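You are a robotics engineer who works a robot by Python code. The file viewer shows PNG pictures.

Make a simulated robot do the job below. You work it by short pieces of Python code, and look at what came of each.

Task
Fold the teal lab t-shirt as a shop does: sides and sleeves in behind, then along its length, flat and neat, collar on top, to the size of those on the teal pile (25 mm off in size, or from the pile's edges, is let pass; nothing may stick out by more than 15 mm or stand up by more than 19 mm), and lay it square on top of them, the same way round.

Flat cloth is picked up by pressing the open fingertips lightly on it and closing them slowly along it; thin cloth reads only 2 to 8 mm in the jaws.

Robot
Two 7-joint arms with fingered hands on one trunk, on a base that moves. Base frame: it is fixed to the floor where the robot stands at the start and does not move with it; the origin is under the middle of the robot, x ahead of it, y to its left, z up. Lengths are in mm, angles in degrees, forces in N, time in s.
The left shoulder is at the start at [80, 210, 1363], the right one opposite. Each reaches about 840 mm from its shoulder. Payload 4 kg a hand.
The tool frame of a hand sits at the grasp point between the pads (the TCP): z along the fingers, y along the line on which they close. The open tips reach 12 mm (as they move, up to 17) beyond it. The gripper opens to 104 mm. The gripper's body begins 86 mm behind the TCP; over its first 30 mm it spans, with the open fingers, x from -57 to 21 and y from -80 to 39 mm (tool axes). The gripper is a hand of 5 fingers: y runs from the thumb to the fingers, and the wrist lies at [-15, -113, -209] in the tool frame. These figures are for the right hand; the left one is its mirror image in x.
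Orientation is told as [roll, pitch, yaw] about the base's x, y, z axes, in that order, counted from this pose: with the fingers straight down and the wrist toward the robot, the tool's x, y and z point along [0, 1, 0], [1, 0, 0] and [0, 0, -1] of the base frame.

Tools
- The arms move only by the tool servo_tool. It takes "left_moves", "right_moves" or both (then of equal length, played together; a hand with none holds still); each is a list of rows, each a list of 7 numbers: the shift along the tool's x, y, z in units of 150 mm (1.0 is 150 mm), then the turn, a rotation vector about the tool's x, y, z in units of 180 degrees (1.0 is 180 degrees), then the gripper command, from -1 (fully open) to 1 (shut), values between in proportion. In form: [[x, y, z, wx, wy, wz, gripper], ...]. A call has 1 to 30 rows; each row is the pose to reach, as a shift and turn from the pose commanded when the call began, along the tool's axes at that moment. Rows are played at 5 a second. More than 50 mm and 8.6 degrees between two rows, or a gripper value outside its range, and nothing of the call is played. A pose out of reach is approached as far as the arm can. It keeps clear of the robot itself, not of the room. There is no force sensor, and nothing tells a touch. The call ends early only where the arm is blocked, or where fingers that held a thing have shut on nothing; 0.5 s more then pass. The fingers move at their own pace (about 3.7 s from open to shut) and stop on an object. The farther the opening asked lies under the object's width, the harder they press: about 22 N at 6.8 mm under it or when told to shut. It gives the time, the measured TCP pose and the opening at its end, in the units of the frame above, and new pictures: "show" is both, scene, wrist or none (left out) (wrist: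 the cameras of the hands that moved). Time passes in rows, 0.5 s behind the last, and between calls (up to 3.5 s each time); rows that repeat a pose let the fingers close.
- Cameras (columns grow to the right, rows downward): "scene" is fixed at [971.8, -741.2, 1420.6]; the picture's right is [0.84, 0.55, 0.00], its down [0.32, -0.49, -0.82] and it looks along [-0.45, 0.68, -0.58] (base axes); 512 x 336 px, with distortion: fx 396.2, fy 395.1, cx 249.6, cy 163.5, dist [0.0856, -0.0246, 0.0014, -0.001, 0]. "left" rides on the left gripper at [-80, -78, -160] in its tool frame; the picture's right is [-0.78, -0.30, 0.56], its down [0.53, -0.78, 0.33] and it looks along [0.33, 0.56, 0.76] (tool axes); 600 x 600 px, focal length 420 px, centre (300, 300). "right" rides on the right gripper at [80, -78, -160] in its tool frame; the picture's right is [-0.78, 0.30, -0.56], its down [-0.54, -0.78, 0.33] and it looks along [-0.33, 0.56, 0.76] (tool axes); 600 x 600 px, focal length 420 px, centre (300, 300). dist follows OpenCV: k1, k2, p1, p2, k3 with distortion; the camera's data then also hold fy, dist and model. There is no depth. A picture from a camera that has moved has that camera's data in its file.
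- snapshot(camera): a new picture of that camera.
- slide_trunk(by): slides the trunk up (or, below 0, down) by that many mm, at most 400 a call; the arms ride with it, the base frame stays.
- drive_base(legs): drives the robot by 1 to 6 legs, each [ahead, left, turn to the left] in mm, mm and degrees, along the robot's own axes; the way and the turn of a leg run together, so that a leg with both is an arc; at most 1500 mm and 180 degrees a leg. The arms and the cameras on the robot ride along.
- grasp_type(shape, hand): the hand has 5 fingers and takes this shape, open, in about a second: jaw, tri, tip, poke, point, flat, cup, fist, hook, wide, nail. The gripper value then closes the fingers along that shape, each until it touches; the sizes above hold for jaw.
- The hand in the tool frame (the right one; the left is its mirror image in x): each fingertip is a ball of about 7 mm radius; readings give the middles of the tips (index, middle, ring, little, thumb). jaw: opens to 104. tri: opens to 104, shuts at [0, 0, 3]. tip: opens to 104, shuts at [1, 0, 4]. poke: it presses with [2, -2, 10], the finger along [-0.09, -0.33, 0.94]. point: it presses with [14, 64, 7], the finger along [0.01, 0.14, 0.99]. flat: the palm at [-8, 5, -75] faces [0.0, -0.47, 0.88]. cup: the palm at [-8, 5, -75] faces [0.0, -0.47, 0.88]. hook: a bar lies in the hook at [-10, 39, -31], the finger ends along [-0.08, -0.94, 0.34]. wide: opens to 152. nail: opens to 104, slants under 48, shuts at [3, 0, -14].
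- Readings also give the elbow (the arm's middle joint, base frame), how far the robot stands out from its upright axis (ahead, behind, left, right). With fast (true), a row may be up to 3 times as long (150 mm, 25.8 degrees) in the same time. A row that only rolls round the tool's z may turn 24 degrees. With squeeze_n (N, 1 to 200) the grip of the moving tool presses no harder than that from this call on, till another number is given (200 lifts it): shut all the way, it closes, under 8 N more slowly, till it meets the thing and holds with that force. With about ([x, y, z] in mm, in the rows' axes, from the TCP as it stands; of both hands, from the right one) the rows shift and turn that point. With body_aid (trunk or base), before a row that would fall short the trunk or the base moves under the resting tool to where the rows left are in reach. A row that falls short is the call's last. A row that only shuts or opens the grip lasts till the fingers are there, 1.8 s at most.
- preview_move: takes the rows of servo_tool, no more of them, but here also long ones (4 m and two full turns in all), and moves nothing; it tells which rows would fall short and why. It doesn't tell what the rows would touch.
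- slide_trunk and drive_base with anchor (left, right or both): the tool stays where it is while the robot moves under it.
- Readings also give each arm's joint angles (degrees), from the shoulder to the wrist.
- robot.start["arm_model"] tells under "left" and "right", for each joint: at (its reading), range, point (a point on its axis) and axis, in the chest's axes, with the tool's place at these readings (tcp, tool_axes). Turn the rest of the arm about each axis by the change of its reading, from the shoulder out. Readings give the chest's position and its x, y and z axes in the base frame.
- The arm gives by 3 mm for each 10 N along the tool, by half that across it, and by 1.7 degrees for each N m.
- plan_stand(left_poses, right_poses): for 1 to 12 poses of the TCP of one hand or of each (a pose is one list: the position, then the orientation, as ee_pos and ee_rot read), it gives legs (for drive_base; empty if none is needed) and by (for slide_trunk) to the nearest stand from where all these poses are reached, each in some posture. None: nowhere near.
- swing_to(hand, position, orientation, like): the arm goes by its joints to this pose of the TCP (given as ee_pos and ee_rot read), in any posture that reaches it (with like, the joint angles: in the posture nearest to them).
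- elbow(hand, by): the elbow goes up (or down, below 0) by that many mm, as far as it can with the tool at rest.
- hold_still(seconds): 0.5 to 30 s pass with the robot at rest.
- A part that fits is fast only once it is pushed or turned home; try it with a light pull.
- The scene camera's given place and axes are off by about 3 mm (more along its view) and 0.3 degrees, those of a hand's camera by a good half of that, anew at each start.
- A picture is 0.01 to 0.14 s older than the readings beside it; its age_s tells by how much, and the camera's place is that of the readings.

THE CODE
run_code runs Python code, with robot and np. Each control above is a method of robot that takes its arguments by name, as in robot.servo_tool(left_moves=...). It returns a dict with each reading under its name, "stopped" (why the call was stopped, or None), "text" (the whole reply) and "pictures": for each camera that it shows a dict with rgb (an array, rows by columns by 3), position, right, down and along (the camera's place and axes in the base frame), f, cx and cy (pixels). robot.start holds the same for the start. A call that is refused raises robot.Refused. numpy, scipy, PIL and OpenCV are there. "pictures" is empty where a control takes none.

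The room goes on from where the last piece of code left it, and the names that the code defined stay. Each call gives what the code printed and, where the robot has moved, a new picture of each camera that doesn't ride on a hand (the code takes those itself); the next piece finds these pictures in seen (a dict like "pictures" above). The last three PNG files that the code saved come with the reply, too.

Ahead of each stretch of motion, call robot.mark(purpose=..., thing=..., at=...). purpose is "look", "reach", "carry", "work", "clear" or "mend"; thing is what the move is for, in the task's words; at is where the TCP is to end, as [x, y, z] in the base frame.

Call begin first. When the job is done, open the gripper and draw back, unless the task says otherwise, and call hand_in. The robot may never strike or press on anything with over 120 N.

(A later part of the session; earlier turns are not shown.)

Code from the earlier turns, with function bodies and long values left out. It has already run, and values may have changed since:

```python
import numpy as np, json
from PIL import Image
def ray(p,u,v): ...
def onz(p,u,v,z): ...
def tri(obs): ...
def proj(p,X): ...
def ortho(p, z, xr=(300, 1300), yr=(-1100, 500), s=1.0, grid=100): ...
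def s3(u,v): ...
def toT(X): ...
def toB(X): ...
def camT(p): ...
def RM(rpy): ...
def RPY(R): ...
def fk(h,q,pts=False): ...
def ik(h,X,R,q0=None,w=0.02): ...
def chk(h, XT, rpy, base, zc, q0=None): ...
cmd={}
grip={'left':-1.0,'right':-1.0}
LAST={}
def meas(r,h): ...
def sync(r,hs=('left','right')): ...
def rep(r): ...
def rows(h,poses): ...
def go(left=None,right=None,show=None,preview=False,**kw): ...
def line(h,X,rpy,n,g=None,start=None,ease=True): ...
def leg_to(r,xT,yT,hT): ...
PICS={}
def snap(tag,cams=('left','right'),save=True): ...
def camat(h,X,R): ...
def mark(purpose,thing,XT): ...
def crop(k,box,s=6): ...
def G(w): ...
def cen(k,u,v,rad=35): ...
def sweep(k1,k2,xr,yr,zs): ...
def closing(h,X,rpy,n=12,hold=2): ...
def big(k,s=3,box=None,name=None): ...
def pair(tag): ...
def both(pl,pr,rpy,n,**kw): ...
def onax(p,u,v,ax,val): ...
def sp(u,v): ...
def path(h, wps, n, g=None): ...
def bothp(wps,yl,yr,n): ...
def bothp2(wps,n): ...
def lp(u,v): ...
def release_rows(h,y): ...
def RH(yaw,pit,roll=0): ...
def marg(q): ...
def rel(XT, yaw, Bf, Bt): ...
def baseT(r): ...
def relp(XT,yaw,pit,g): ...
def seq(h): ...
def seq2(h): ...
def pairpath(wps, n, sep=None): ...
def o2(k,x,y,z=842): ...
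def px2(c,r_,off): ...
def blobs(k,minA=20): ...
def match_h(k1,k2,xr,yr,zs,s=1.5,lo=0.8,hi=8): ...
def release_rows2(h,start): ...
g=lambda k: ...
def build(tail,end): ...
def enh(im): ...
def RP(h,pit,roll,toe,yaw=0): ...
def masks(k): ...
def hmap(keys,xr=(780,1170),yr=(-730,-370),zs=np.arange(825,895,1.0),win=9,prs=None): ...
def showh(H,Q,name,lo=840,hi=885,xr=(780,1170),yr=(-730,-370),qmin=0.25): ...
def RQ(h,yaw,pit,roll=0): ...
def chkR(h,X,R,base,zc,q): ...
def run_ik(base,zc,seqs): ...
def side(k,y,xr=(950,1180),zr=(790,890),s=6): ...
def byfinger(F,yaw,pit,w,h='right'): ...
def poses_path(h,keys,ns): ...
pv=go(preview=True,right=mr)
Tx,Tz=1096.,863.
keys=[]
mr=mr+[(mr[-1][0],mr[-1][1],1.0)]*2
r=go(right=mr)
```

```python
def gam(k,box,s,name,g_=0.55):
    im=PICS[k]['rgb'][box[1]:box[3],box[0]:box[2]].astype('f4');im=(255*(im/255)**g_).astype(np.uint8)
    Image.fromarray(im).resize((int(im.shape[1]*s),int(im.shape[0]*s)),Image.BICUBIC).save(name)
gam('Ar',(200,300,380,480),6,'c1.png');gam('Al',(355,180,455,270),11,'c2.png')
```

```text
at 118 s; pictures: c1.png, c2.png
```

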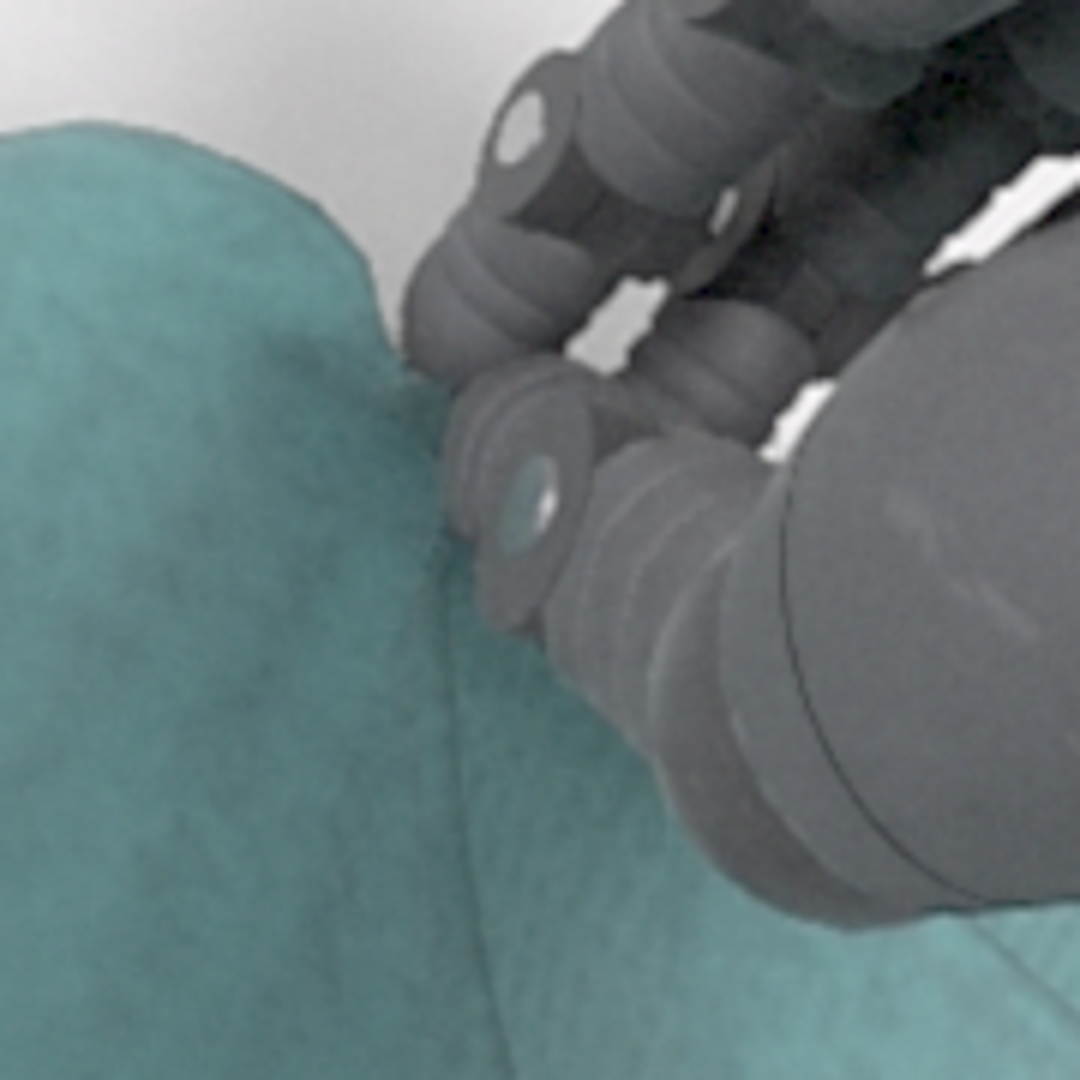

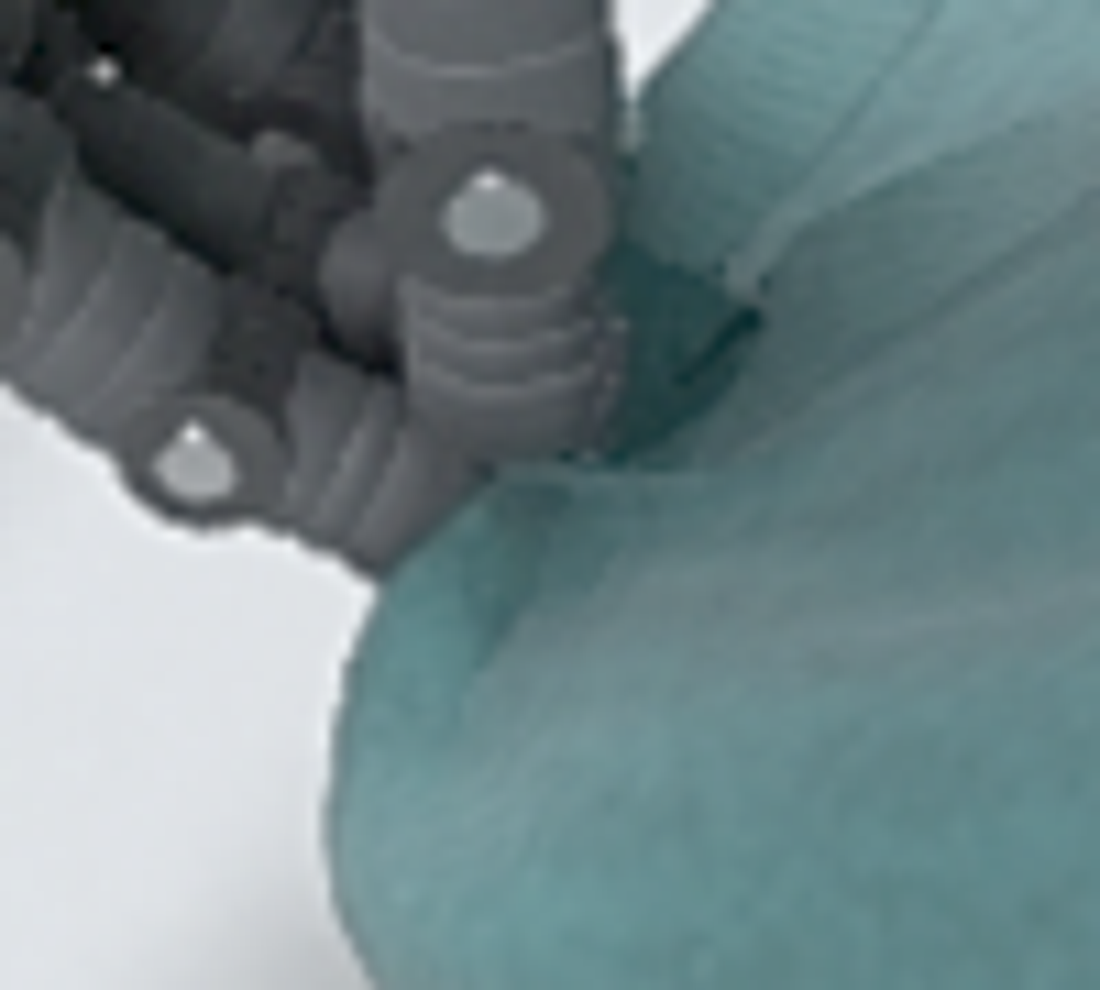

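```python
keys=[byfinger((1111,-459,863),10,8,16),byfinger((1111,-459,861),10,10,44),byfinger((1111,-459,859),10,-5,44)]
mr=poses_path('right',keys,[3,6,3])
mark('mend','teal lab t-shirt, pinch the left shoulder',mr[-1][0])
r=go(right=mr);print(r['right_fingertips'])
X,R=meas(r,'right');print('tips',[X+R@np.array(t) for t in r['right_fingertips']])
snap('B',('left','right'),save=False);pair('B');gam('Bl',(340,130,520,310),6,'c2.png',0.7)
```

```text
t 120.7 stopped None base [ 464.6 -427.5] 19.4 chest z 1224.0
  left [1008.4 -271.   929.3] [ -0.1 -24.9 -44.8] w 44.2 dcmd [-0.6  0.1  0.4] q [-34.9, 37.0, 41.2, 77.2, 33.5, -81.4, -67.5] elb [ 629.7 -259.3  975. ]
  right [1081.1 -460.7  862.2] [ 0.1 -5.2 10.1] w 42.1 dcmd [-0.7  0.9  1.7] q [47.6, 31.6, -62.1, 91.7, 8.6, -68.2, 29.6] elb [ 735.2 -683.8  964. ]
[[6.5, 28.7, 3.8], [-11.1, 29.3, 3.9], [-27.7, 28.9, -0.1], [-43.3, 30.7, -12.0], [-0.7, -30.4, 3.2]]
tips [array([1108.4, -449.3,  861. ]), array([1112.1, -466.5,  861. ]), array([1114.3, -483. ,  864.9]), array([1117.7, -498.2,  876.9]), array([1051.7, -466.7,  856.3])]
at 121 s; pictures: scene, B_pair.png, c2.png
```

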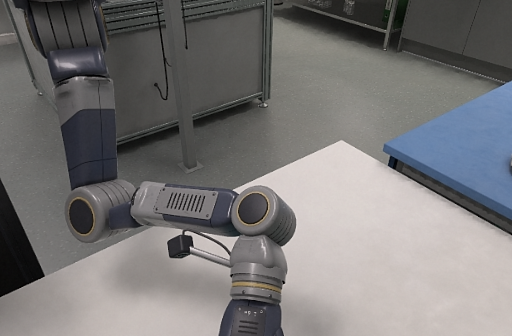

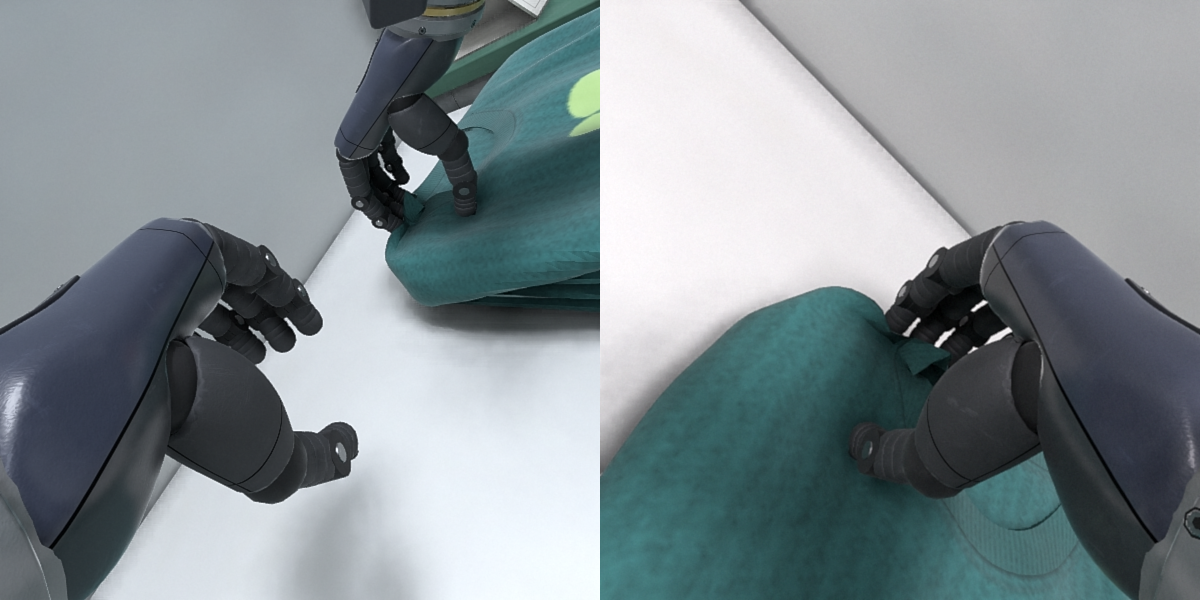

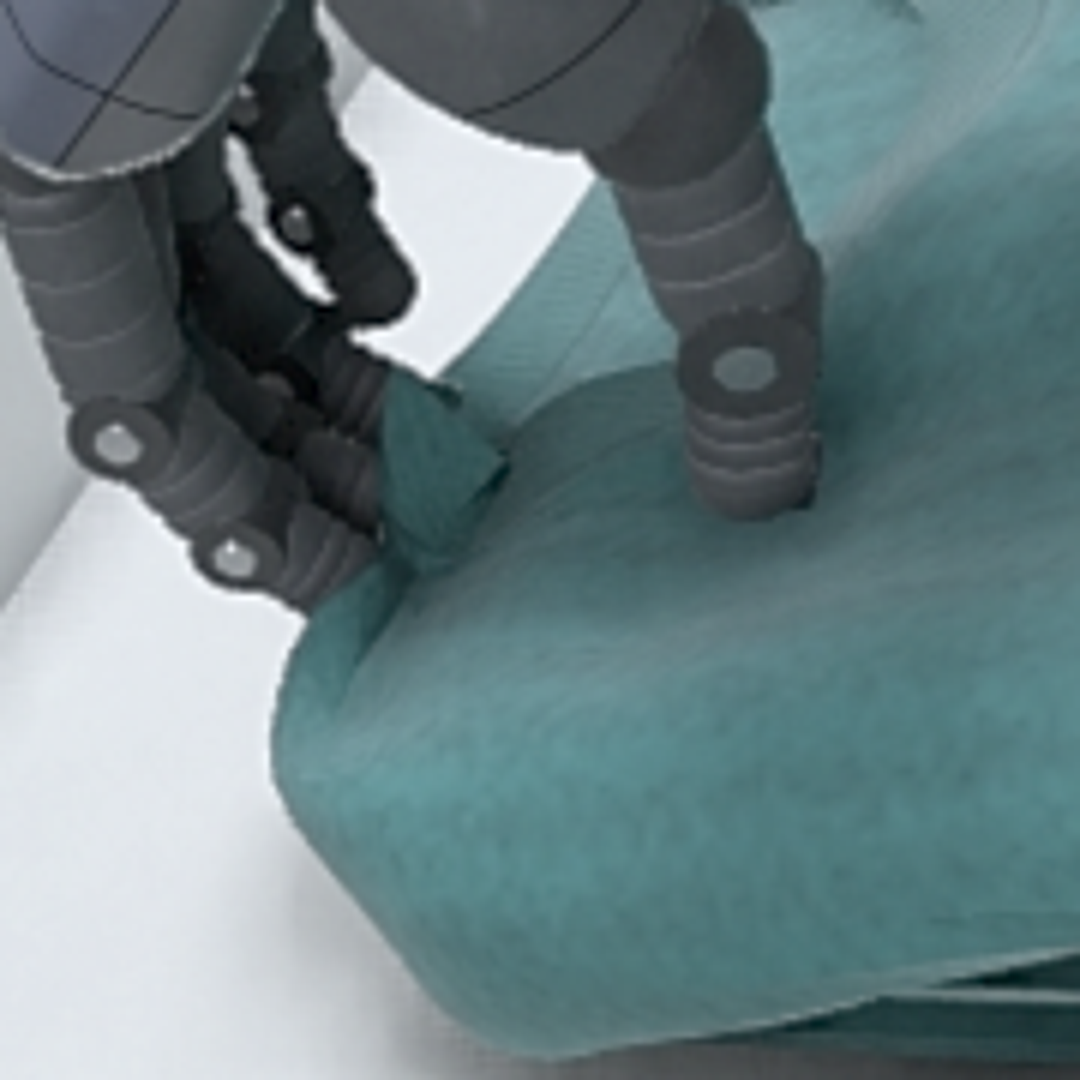

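```python
keys=[]
for w,pit in[(42,-6.5),(30,-8),(19,-9),(9,-9),(0,-9)]:
    Fx=1052+(w+14)*np.cos(np.radians(pit))*np.cos(np.radians(10));keys.append(byfinger((Fx,-459-(1111-Fx)*0.17,858.5),10,pit,w))
mr=poses_path('right',keys,[1,3,3,3,3]);mr=mr+[(mr[-1][0],mr[-1][1],1.0)]*2
r=go(right=mr);print(r['right_fingertips'])
snap('C',('left','right'),save=False);pair('C');gam('Cl',(360,130,540,310),6,'c2.png',0.7)
```

```text
t 124.2 stopped None base [ 464.6 -427.5] 19.4 chest z 1224.2
  left [1008.7 -270.9  929.2] [ -0.1 -24.9 -44.8] w 44.2 dcmd [-0.3  0.3  0.3] q [-35.0, 37.0, 41.2, 77.1, 33.5, -81.3, -67.5] elb [ 629.7 -259.3  976. ]
  right [1057.3 -464.6  862.5] [-0. -9. 10.] w 4.3 dcmd [-0.5  0.9  1.1] q [55.1, 23.6, -66.8, 98.7, 2.1, -65.6, 27.8] elb [ 692.7 -678.   946. ]
[[5.2, 9.7, 4.1], [-12.1, 7.4, 2.9], [-28.2, 5.2, 0.1], [-42.7, 6.0, -11.4], [-0.3, -2.1, 0.3]]
at 124 s; pictures: scene, C_pair.png, c2.png
```

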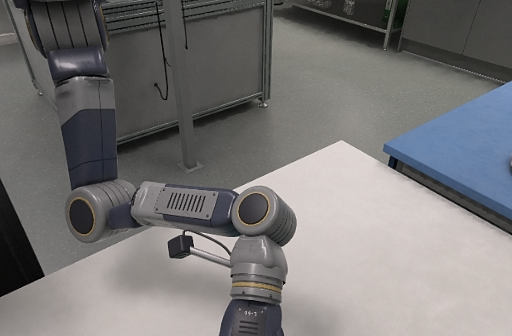

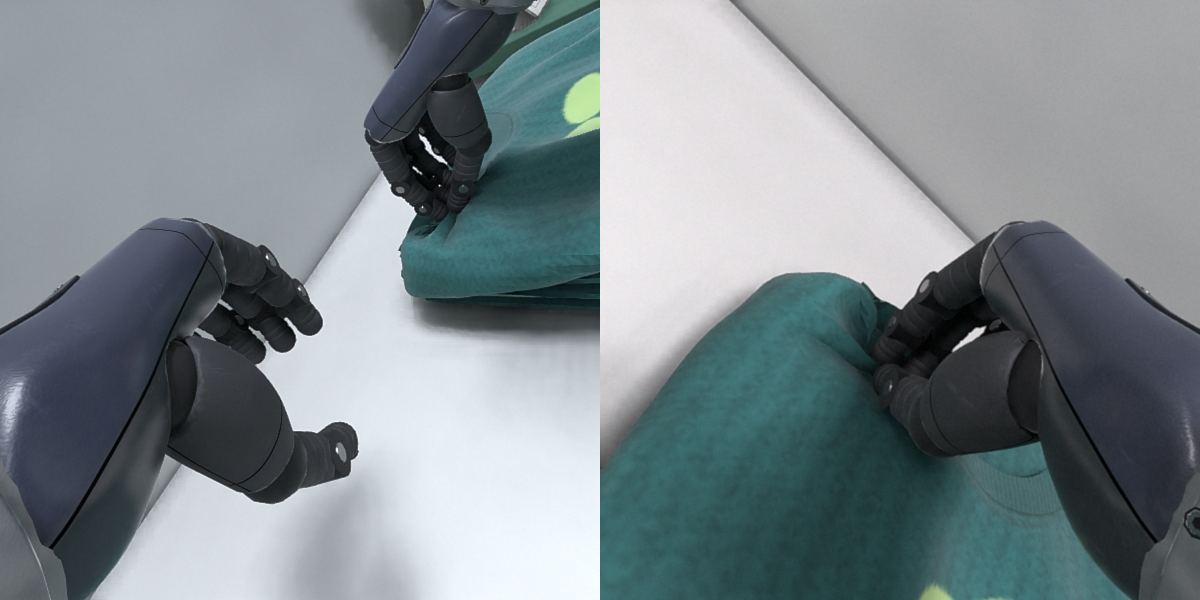

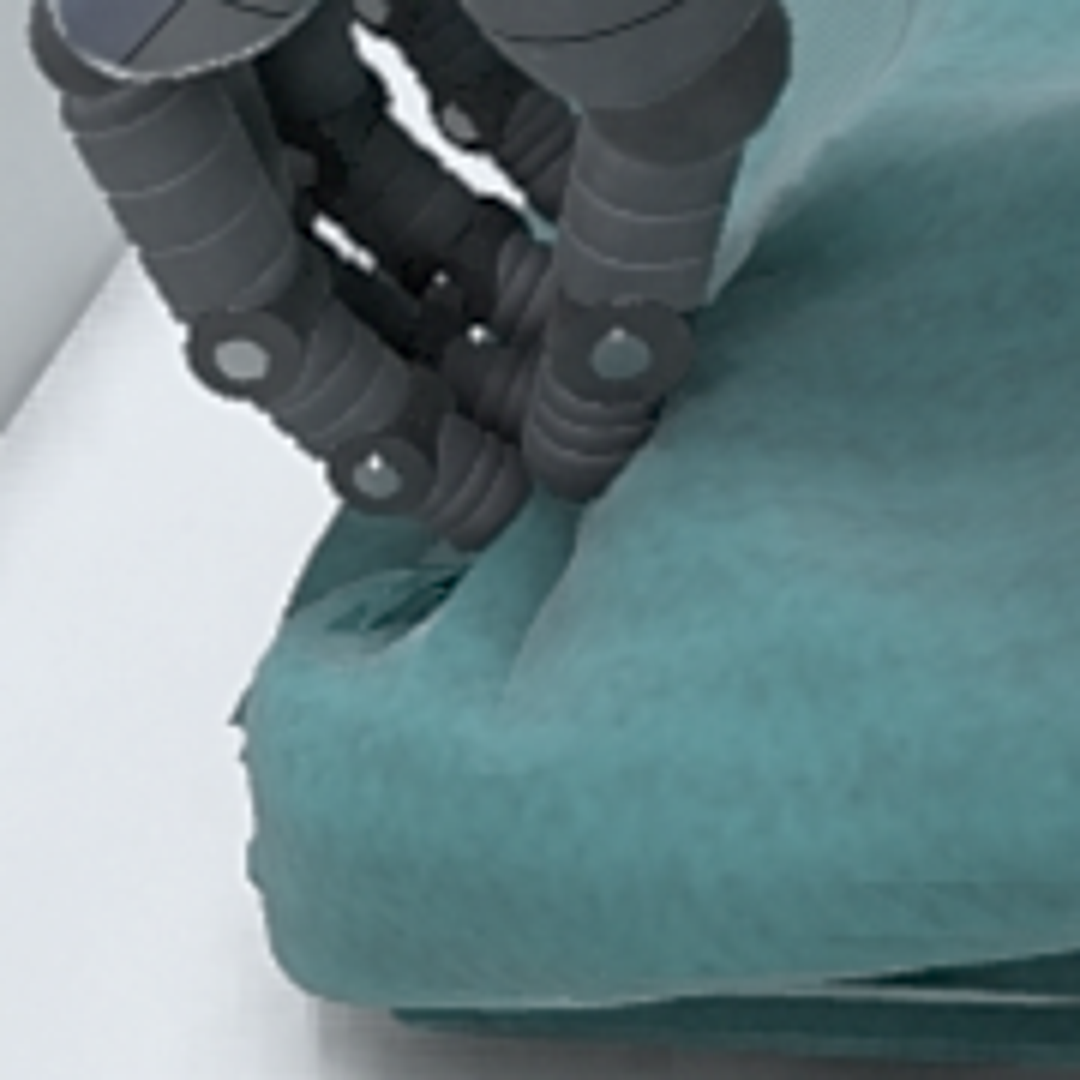

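```python
X0,Ra=cmd['right']
r=go(right=line('right',X0+np.array([-8,0,55]),Ra,5));print(r['right_fingertips'])
snap('D',('left','right'),save=False);pair('D');gam('Dl',(330,80,600,330),4.4,'c2.png',0.7)
```

```text
t 125.6 stopped None base [ 464.6 -427.5] 19.4 chest z 1224.2
  left [1008.8 -270.9  929.1] [ -0.1 -24.9 -44.8] w 44.2 dcmd [-0.2  0.2  0.2] q [-35.0, 37.0, 41.2, 77.2, 33.5, -81.3, -67.5] elb [ 629.7 -259.3  976. ]
  right [1049.2 -464.8  917.2] [-0. -9. 10.] w 2.4 dcmd [-0.5  0.8  0.8] q [51.5, 28.8, -63.0, 105.8, 5.8, -76.2, 28.8] elb [ 718.5 -684.6  957. ]
[[8.0, 8.8, 4.4], [-10.7, 6.5, 3.0], [-27.3, 3.0, -0.1], [-43.4, 4.6, -12.2], [1.2, -0.5, 0.0]]
at 126 s; pictures: scene, D_pair.png, c2.png
```

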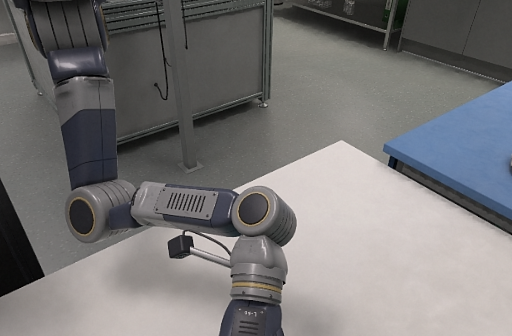

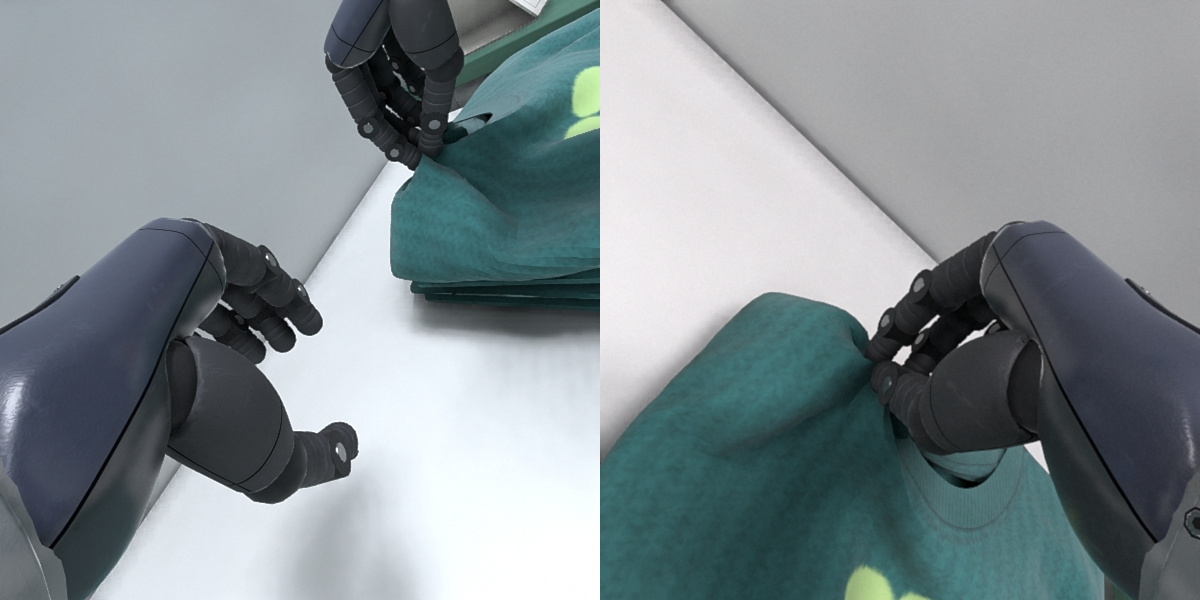

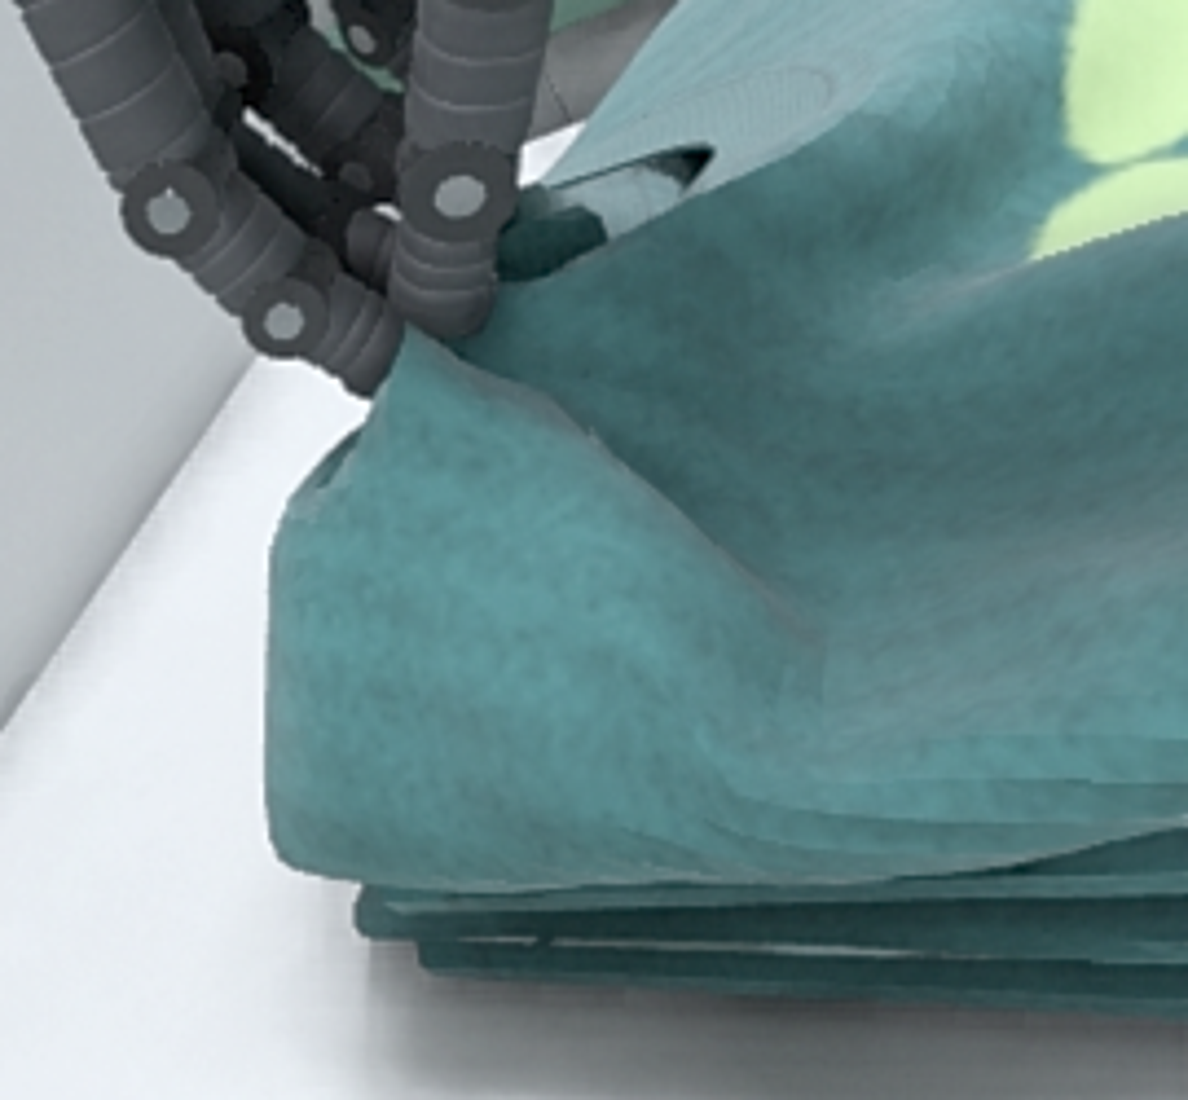

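```python
mr=poses_path('right',[((1035,-410,930),RQ('right',22,-6),1),((1005,-335,900),RQ('right',36,-3),1),((992,-308,838),RQ('right',42,0),1)],[4,5,4])
ml=line('left',(950,-75,965),RQ('left',-50,-25),8);ml=ml+[ml[-1]]*(len(mr)-len(ml))
pv=go(preview=True,left=ml,right=mr);assert 'every row is in reach' in pv['text']
mark('mend','teal lab t-shirt, set the left shoulder on the table to regrip',mr[-1][0])
r=go(left=ml,right=mr)
snap('E',('left','right','scene'),save=False);pair('E')
Image.fromarray(np.hstack([ortho(PICS[k],815,xr=(780,1180),yr=(-560,-160),s=1.8,grid=50) for k in('El','Er')])).save('o1.png')
```

```text
every row is in reach
left fingertips at the last pose, as now bent (base frame): [[871.0, -423.0, 974.0], [887.0, -417.0, 974.0], [902.0, -410.0, 978.0], [915.0, -402.0, 990.0], [858.0, -370.0, 950.0]]
right fingertips at the last pose, as now bent (base frame): [[832.0, -616.0, 834.0], [837.0, -635.0, 836.0], [840.0, -653.0, 839.0], [847.0, -666.0, 851.0], [825.0, -627.0, 838.0]]
t 129.3 stopped None base [ 464.6 -427.5] 19.4 chest z 1224.3
  left [949.6 -74.2 965.3] [ -0.2 -25.2 -50.1] w 44.2 dcmd [-0.4  0.8  0.3] q [-3.4, 47.7, 40.1, 67.6, 36.0, -109.7, -82.5] elb [ 678.1 -155.5 1011. ]
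  right [ 990.9 -306.4  838.7] [-0.3  0.  42. ] w 2.1 dcmd [-1.1  1.6  0.7] q [31.1, 35.5, -68.0, 88.0, 21.7, -65.5, 18.5] elb [ 772.9 -649.9  976. ]
at 129 s; pictures: scene, E_pair.png, o1.png
```

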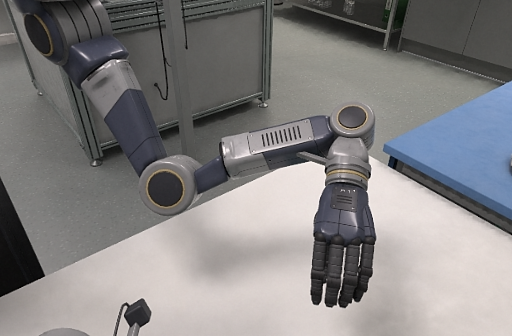

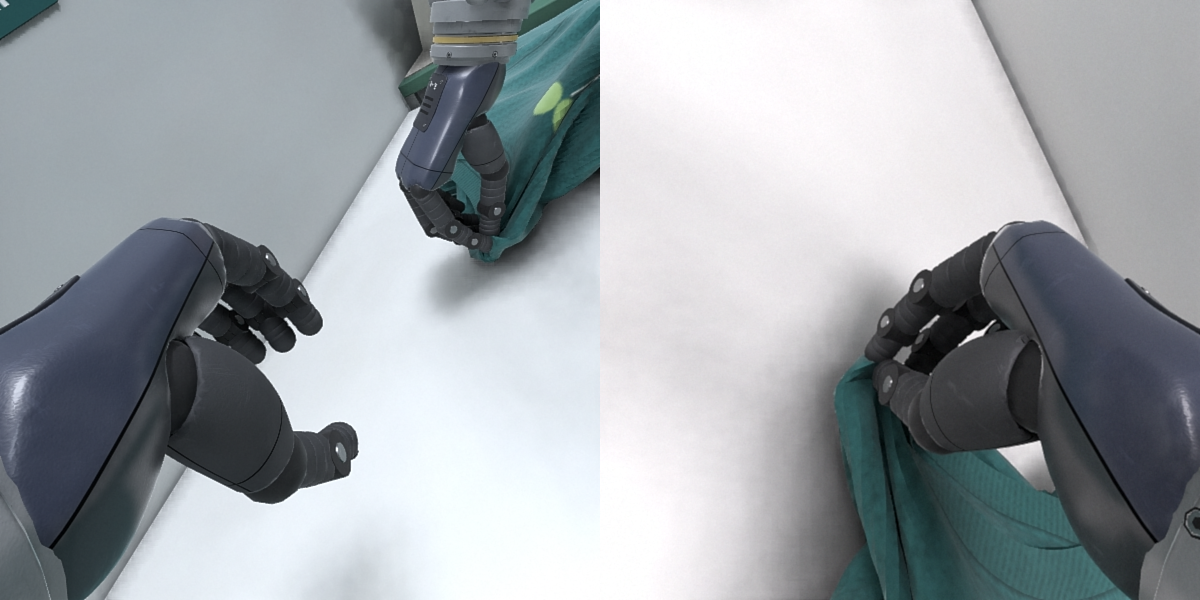

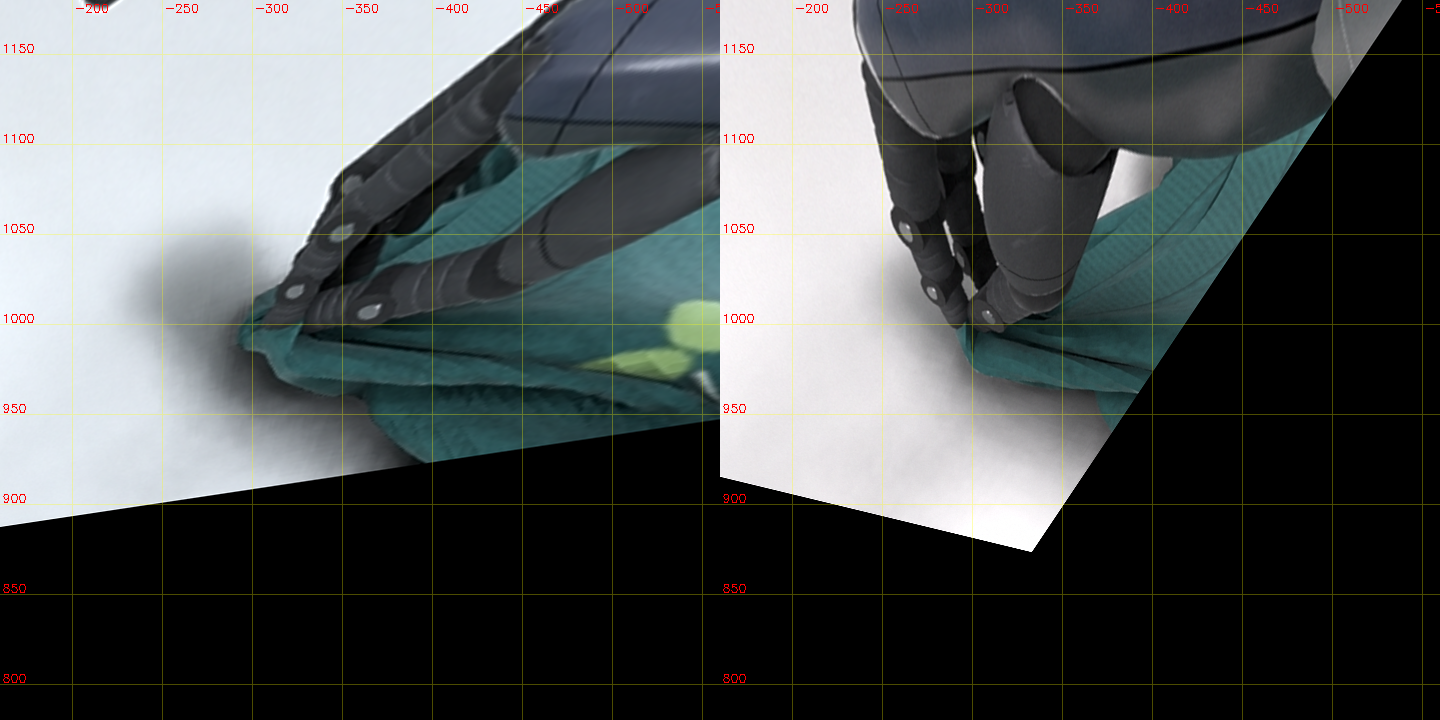

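```python
mr=poses_path('right',[((985,-283,826),RQ('right',55,0),1),((985,-283,826),RQ('right',58,0),G(14)),((987,-296,842),RQ('right',70,0),G(34)),((990,-316,842),RQ('right',82,-1),G(50))],[3,2,3,3])
pv=go(preview=True,right=mr);assert 'every row is in reach' in pv['text']
mark('mend','teal lab t-shirt, regrip the left shoulder',(990,-316,818))
r=go(right=mr)
snap('F',('left','right'),save=False);pair('F')
Image.fromarray(np.hstack([ortho(PICS[k],815,xr=(860,1120),yr=(-480,-220),s=2.7,grid=20) for k in('Fl','Fr')])).save('o1.png')
```

```text
every row is in reach
right fingertips at the last pose, as now bent (base frame): [[818.0, -622.0, 839.0], [836.0, -634.0, 840.0], [848.0, -645.0, 843.0], [862.0, -650.0, 855.0], [821.0, -634.0, 842.0]]
t 132.1 stopped None base [ 464.6 -427.5] 19.4 chest z 1224.7
  left [950.  -74.2 965.1] [ -0.2 -25.2 -50. ] w 44.2 dcmd [-0.   0.8  0.1] q [-3.4, 47.6, 40.1, 67.6, 36.0, -109.7, -82.5] elb [ 678.1 -155.5 1011. ]
  right [ 989.9 -314.3  842.4] [-0.3 -0.9 82.2] w 47.9 dcmd [-0.1  1.7  0.4] q [35.4, 45.5, -69.6, 77.5, 62.8, -62.8, -35.5] elb [ 807.7 -672.3 1009. ]
at 132 s; pictures: scene, F_pair.png, o1.png
```

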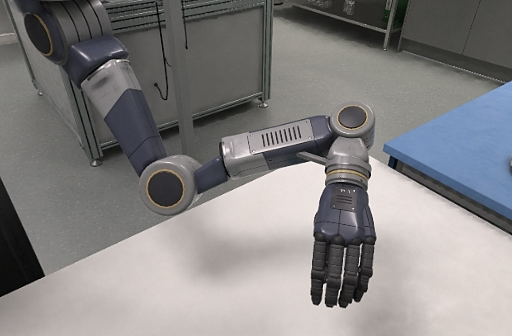

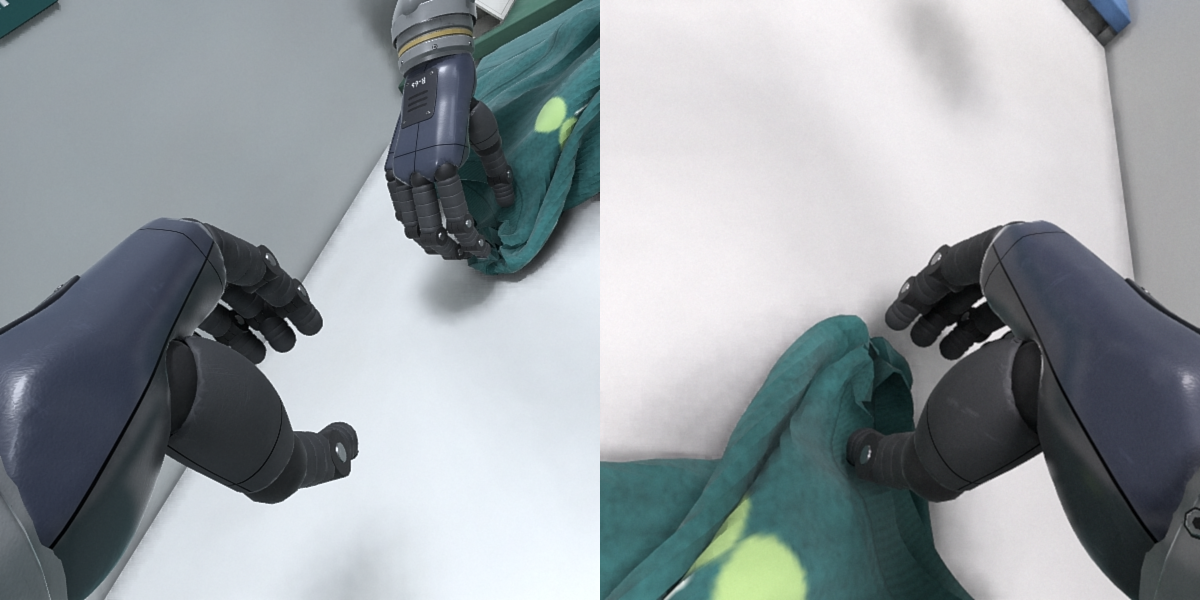

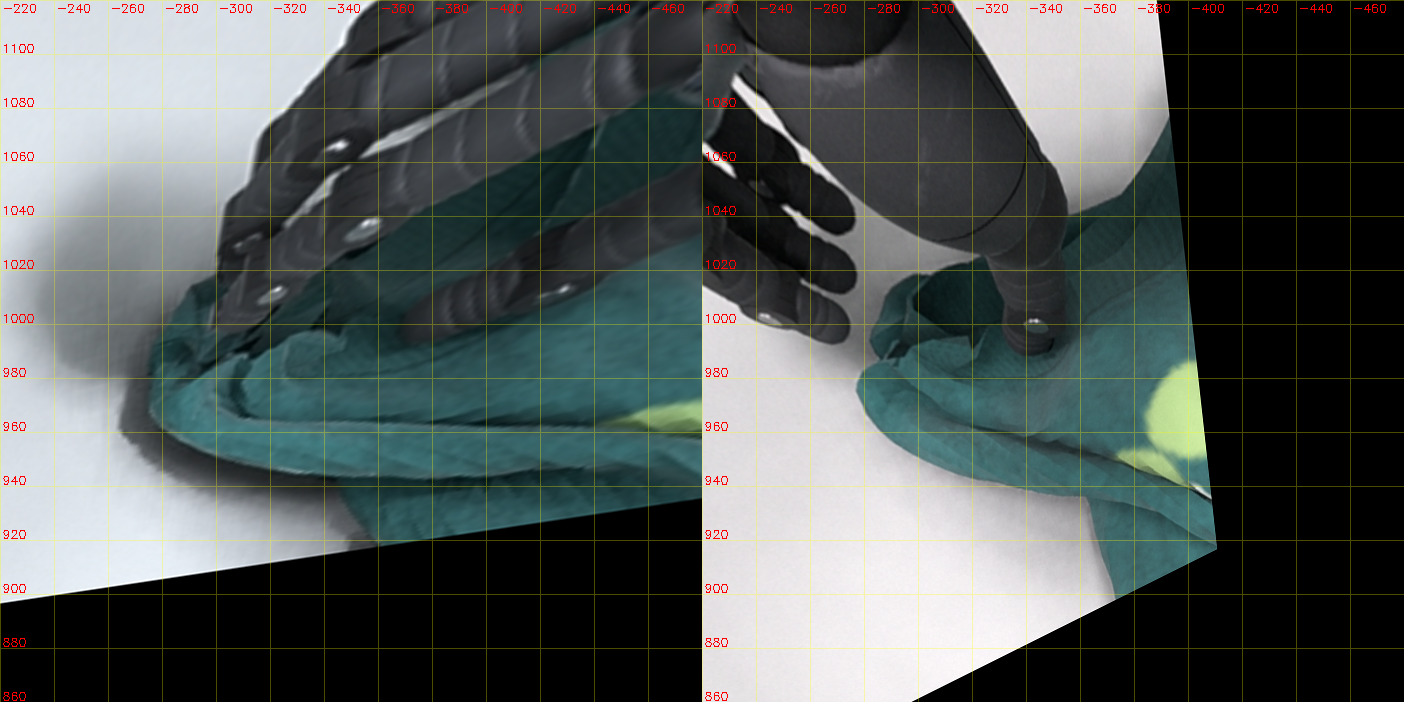

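```python
snap('G0',('left','right','scene'),save=False)
pair('G0'); big('G0s',2)
rep(LAST['r'])
```

```text
t 132.1 stopped None base [ 464.6 -427.5] 19.4 chest z 1224.7
  left [950.  -74.2 965.1] [ -0.2 -25.2 -50. ] w 44.2 dcmd [-0.   0.8  0.1] q [-3.4, 47.6, 40.1, 67.6, 36.0, -109.7, -82.5] elb [ 678.1 -155.5 1011. ]
  right [ 989.9 -314.3  842.4] [-0.3 -0.9 82.2] w 47.9 dcmd [-0.1  1.7  0.4] q [35.4, 45.5, -69.6, 77.5, 62.8, -62.8, -35.5] elb [ 807.7 -672.3 1009. ]
at 132 s; pictures: G0_pair.png, G0s_big.png
```

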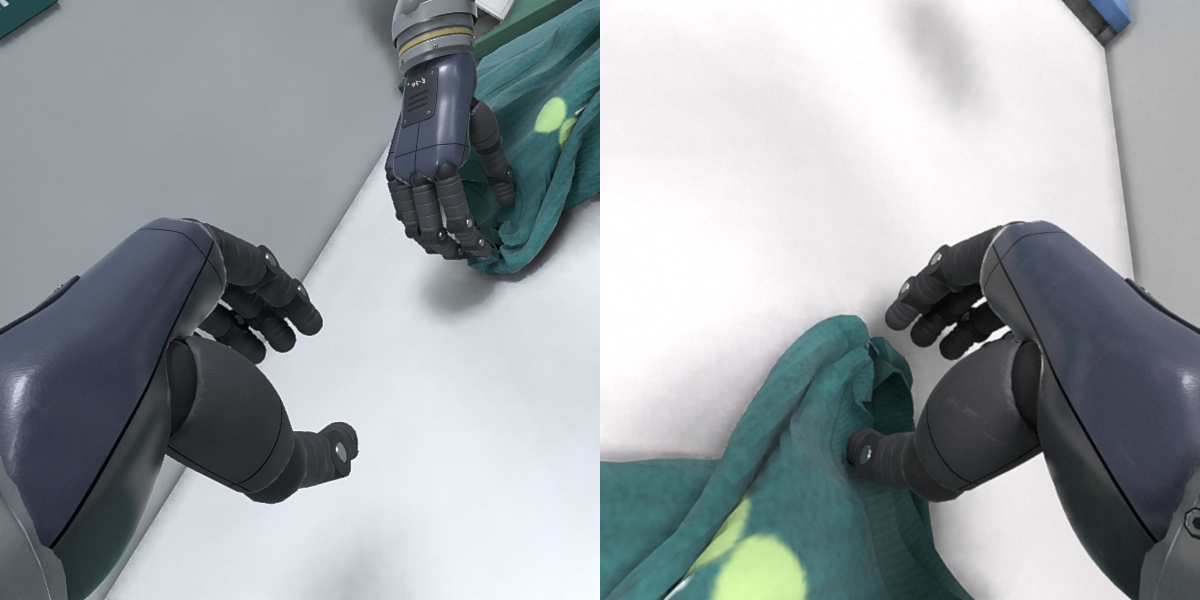

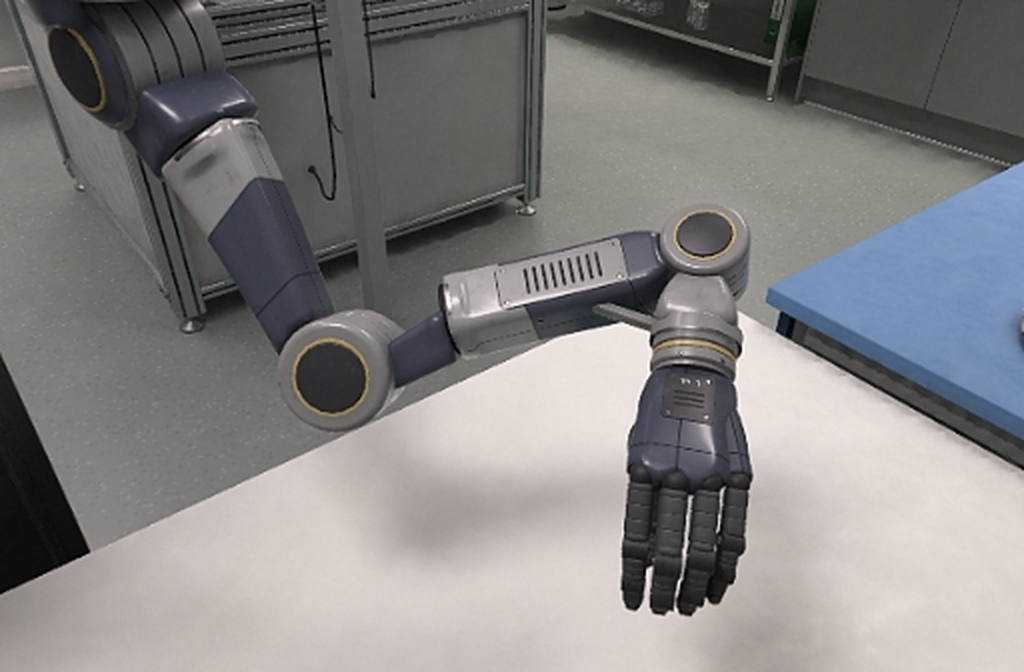

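```python
gam('G0l',(380,0,600,320),3.5,'a.png')
gam('G0r',(0,280,400,600),2.6,'b.png')
a=ortho(PICS['G0r'],818,xr=(860,1100),yr=(-440,-220),s=3,grid=20);b=ortho(PICS['G0l'],818,xr=(860,1100),yr=(-440,-220),s=3,grid=20)
Image.fromarray(np.hstack([a,b])).save('c.png')
```

```text
at 132 s; pictures: a.png, b.png, c.png
```

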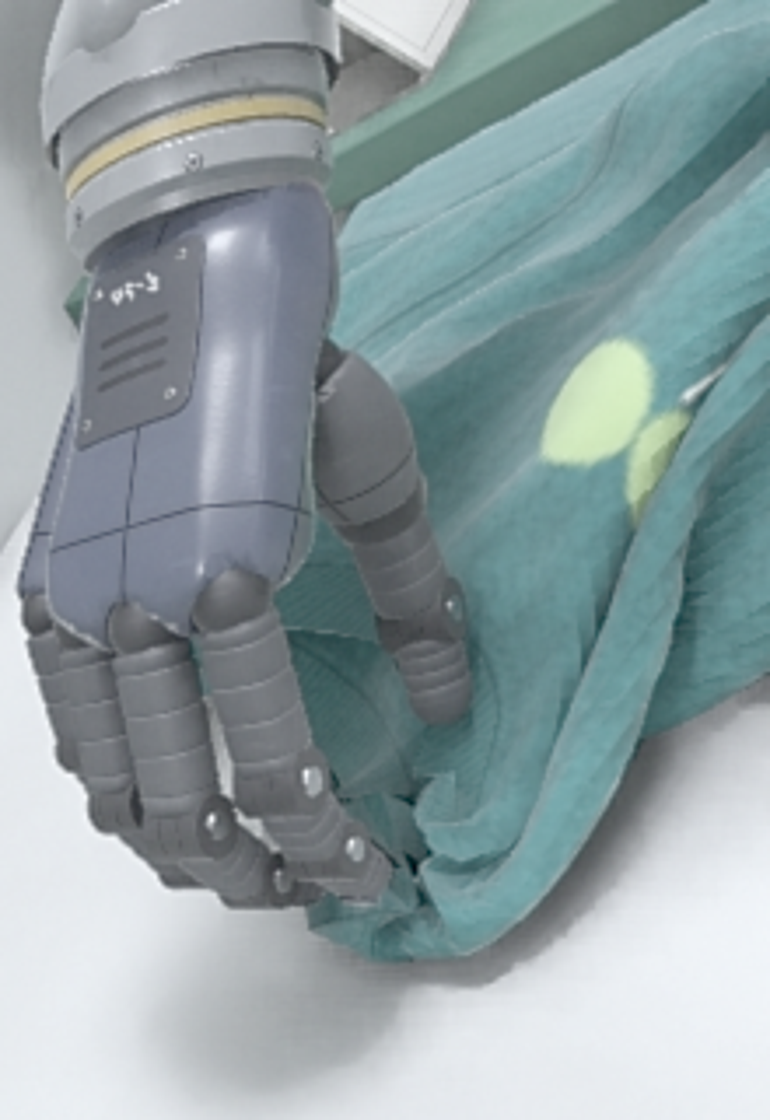

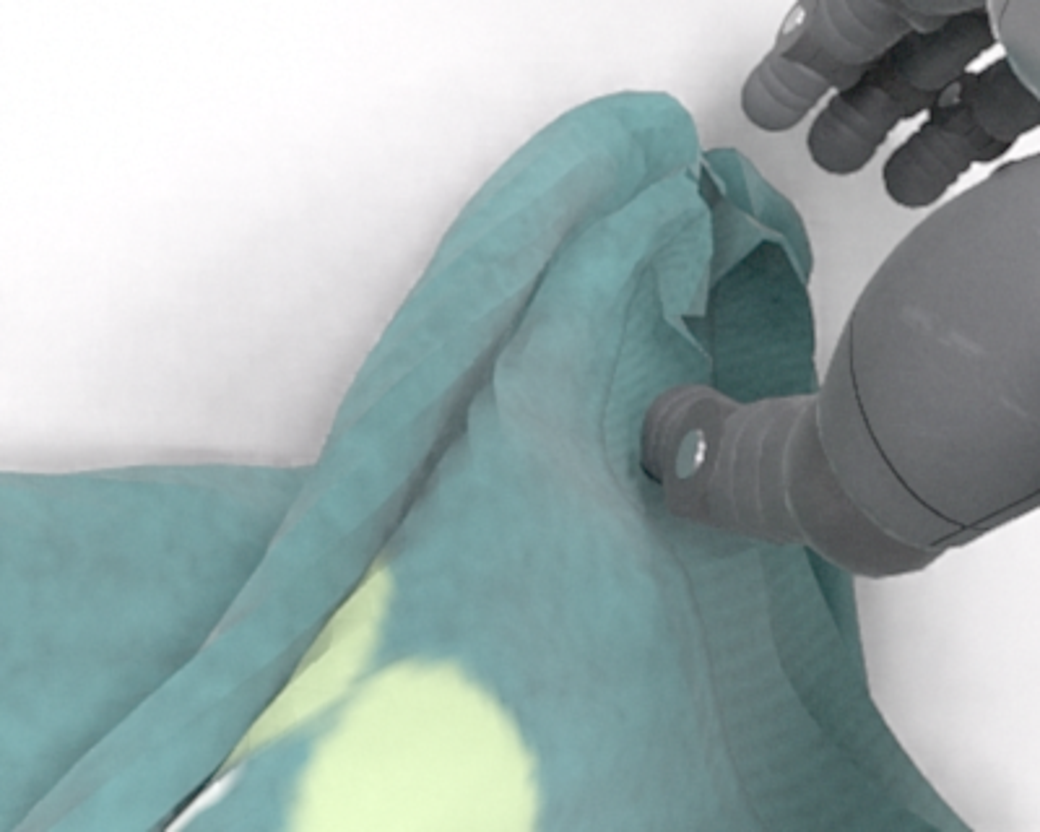

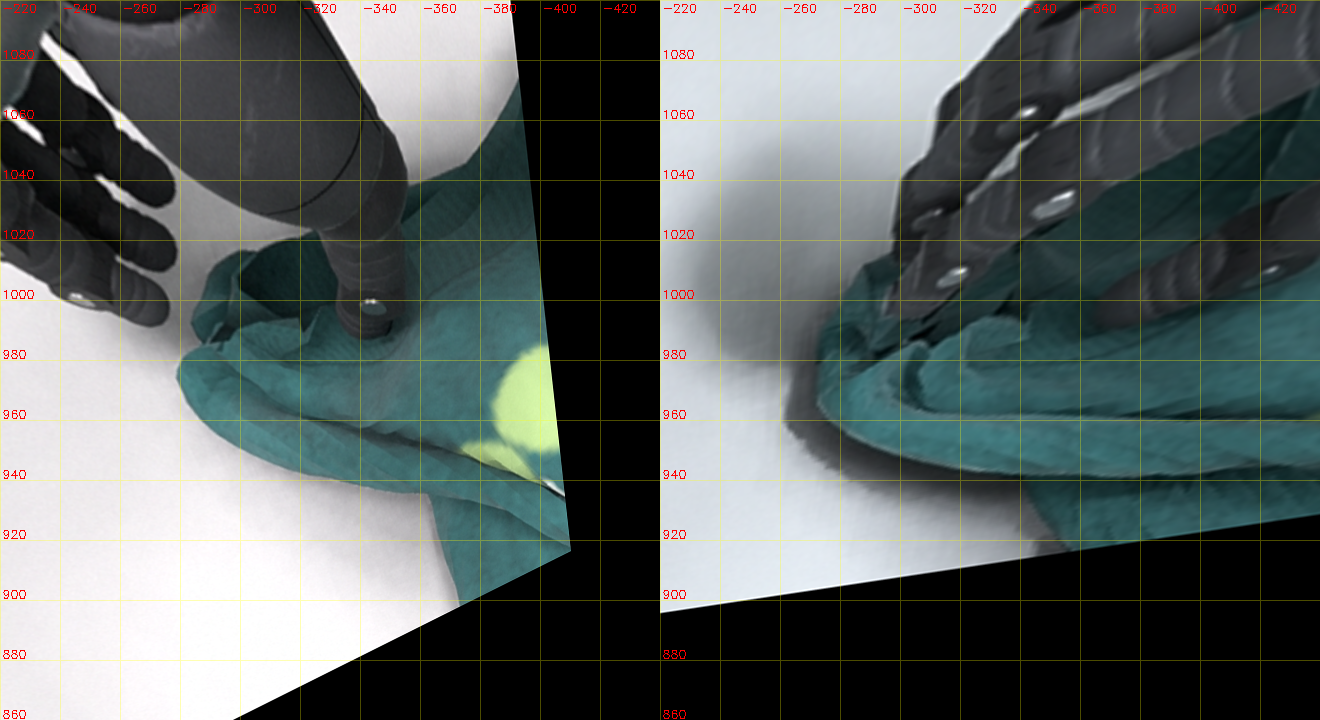

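```python
mark('mend','teal t-shirt: left shoulder',(971,-322,815))
p=poses_path('right',[((975,-319,836),RM(RH(82,-1.5)),G(50)),((971,-322,815),RM(RH(82,-2)),G(50))],[2,4])
r=go(right=p)
```

```text
t 133.9 stopped None base [ 464.6 -427.5] 19.4 chest z 1224.0
  left [949.5 -74.2 965.3] [ -0.2 -25.2 -50.1] w 44.2 dcmd [-0.5  0.8  0.3] q [-3.3, 47.7, 40.1, 67.6, 36.0, -109.7, -82.4] elb [ 678.1 -155.5 1011. ]
  right [ 970.  -320.5  817. ] [-0.2 -2.  82.1] w 48.3 dcmd [-1.   1.5  2. ] q [39.7, 40.6, -73.1, 79.8, 60.7, -60.1, -37.2] elb [ 784.2 -680.9  992. ]
at 134 s; pictures: scene
```

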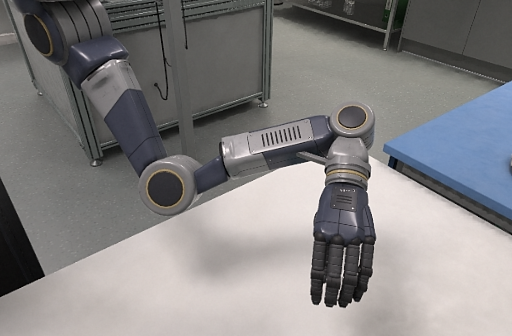

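```python
r=go(right=closing('right',(971,-322,814),RH(82,-2),n=10,hold=2))
snap('G1',('left','right'),save=False);pair('G1')
```

```text
t 137.7 stopped None base [ 464.6 -427.5] 19.4 chest z 1224.0
  left [949.6 -74.2 965.3] [ -0.2 -25.2 -50.1] w 44.2 dcmd [-0.4  0.8  0.3] q [-3.3, 47.7, 40.1, 67.6, 36.0, -109.7, -82.4] elb [ 678.1 -155.5 1011. ]
  right [ 969.9 -320.4  815.3] [-0.2 -2.  82.1] w 6.2 dcmd [-1.1  1.6  1.3] q [39.7, 40.4, -73.2, 79.6, 60.7, -59.9, -37.4] elb [ 784.2 -680.9  992. ]
at 138 s; pictures: scene, G1_pair.png
```

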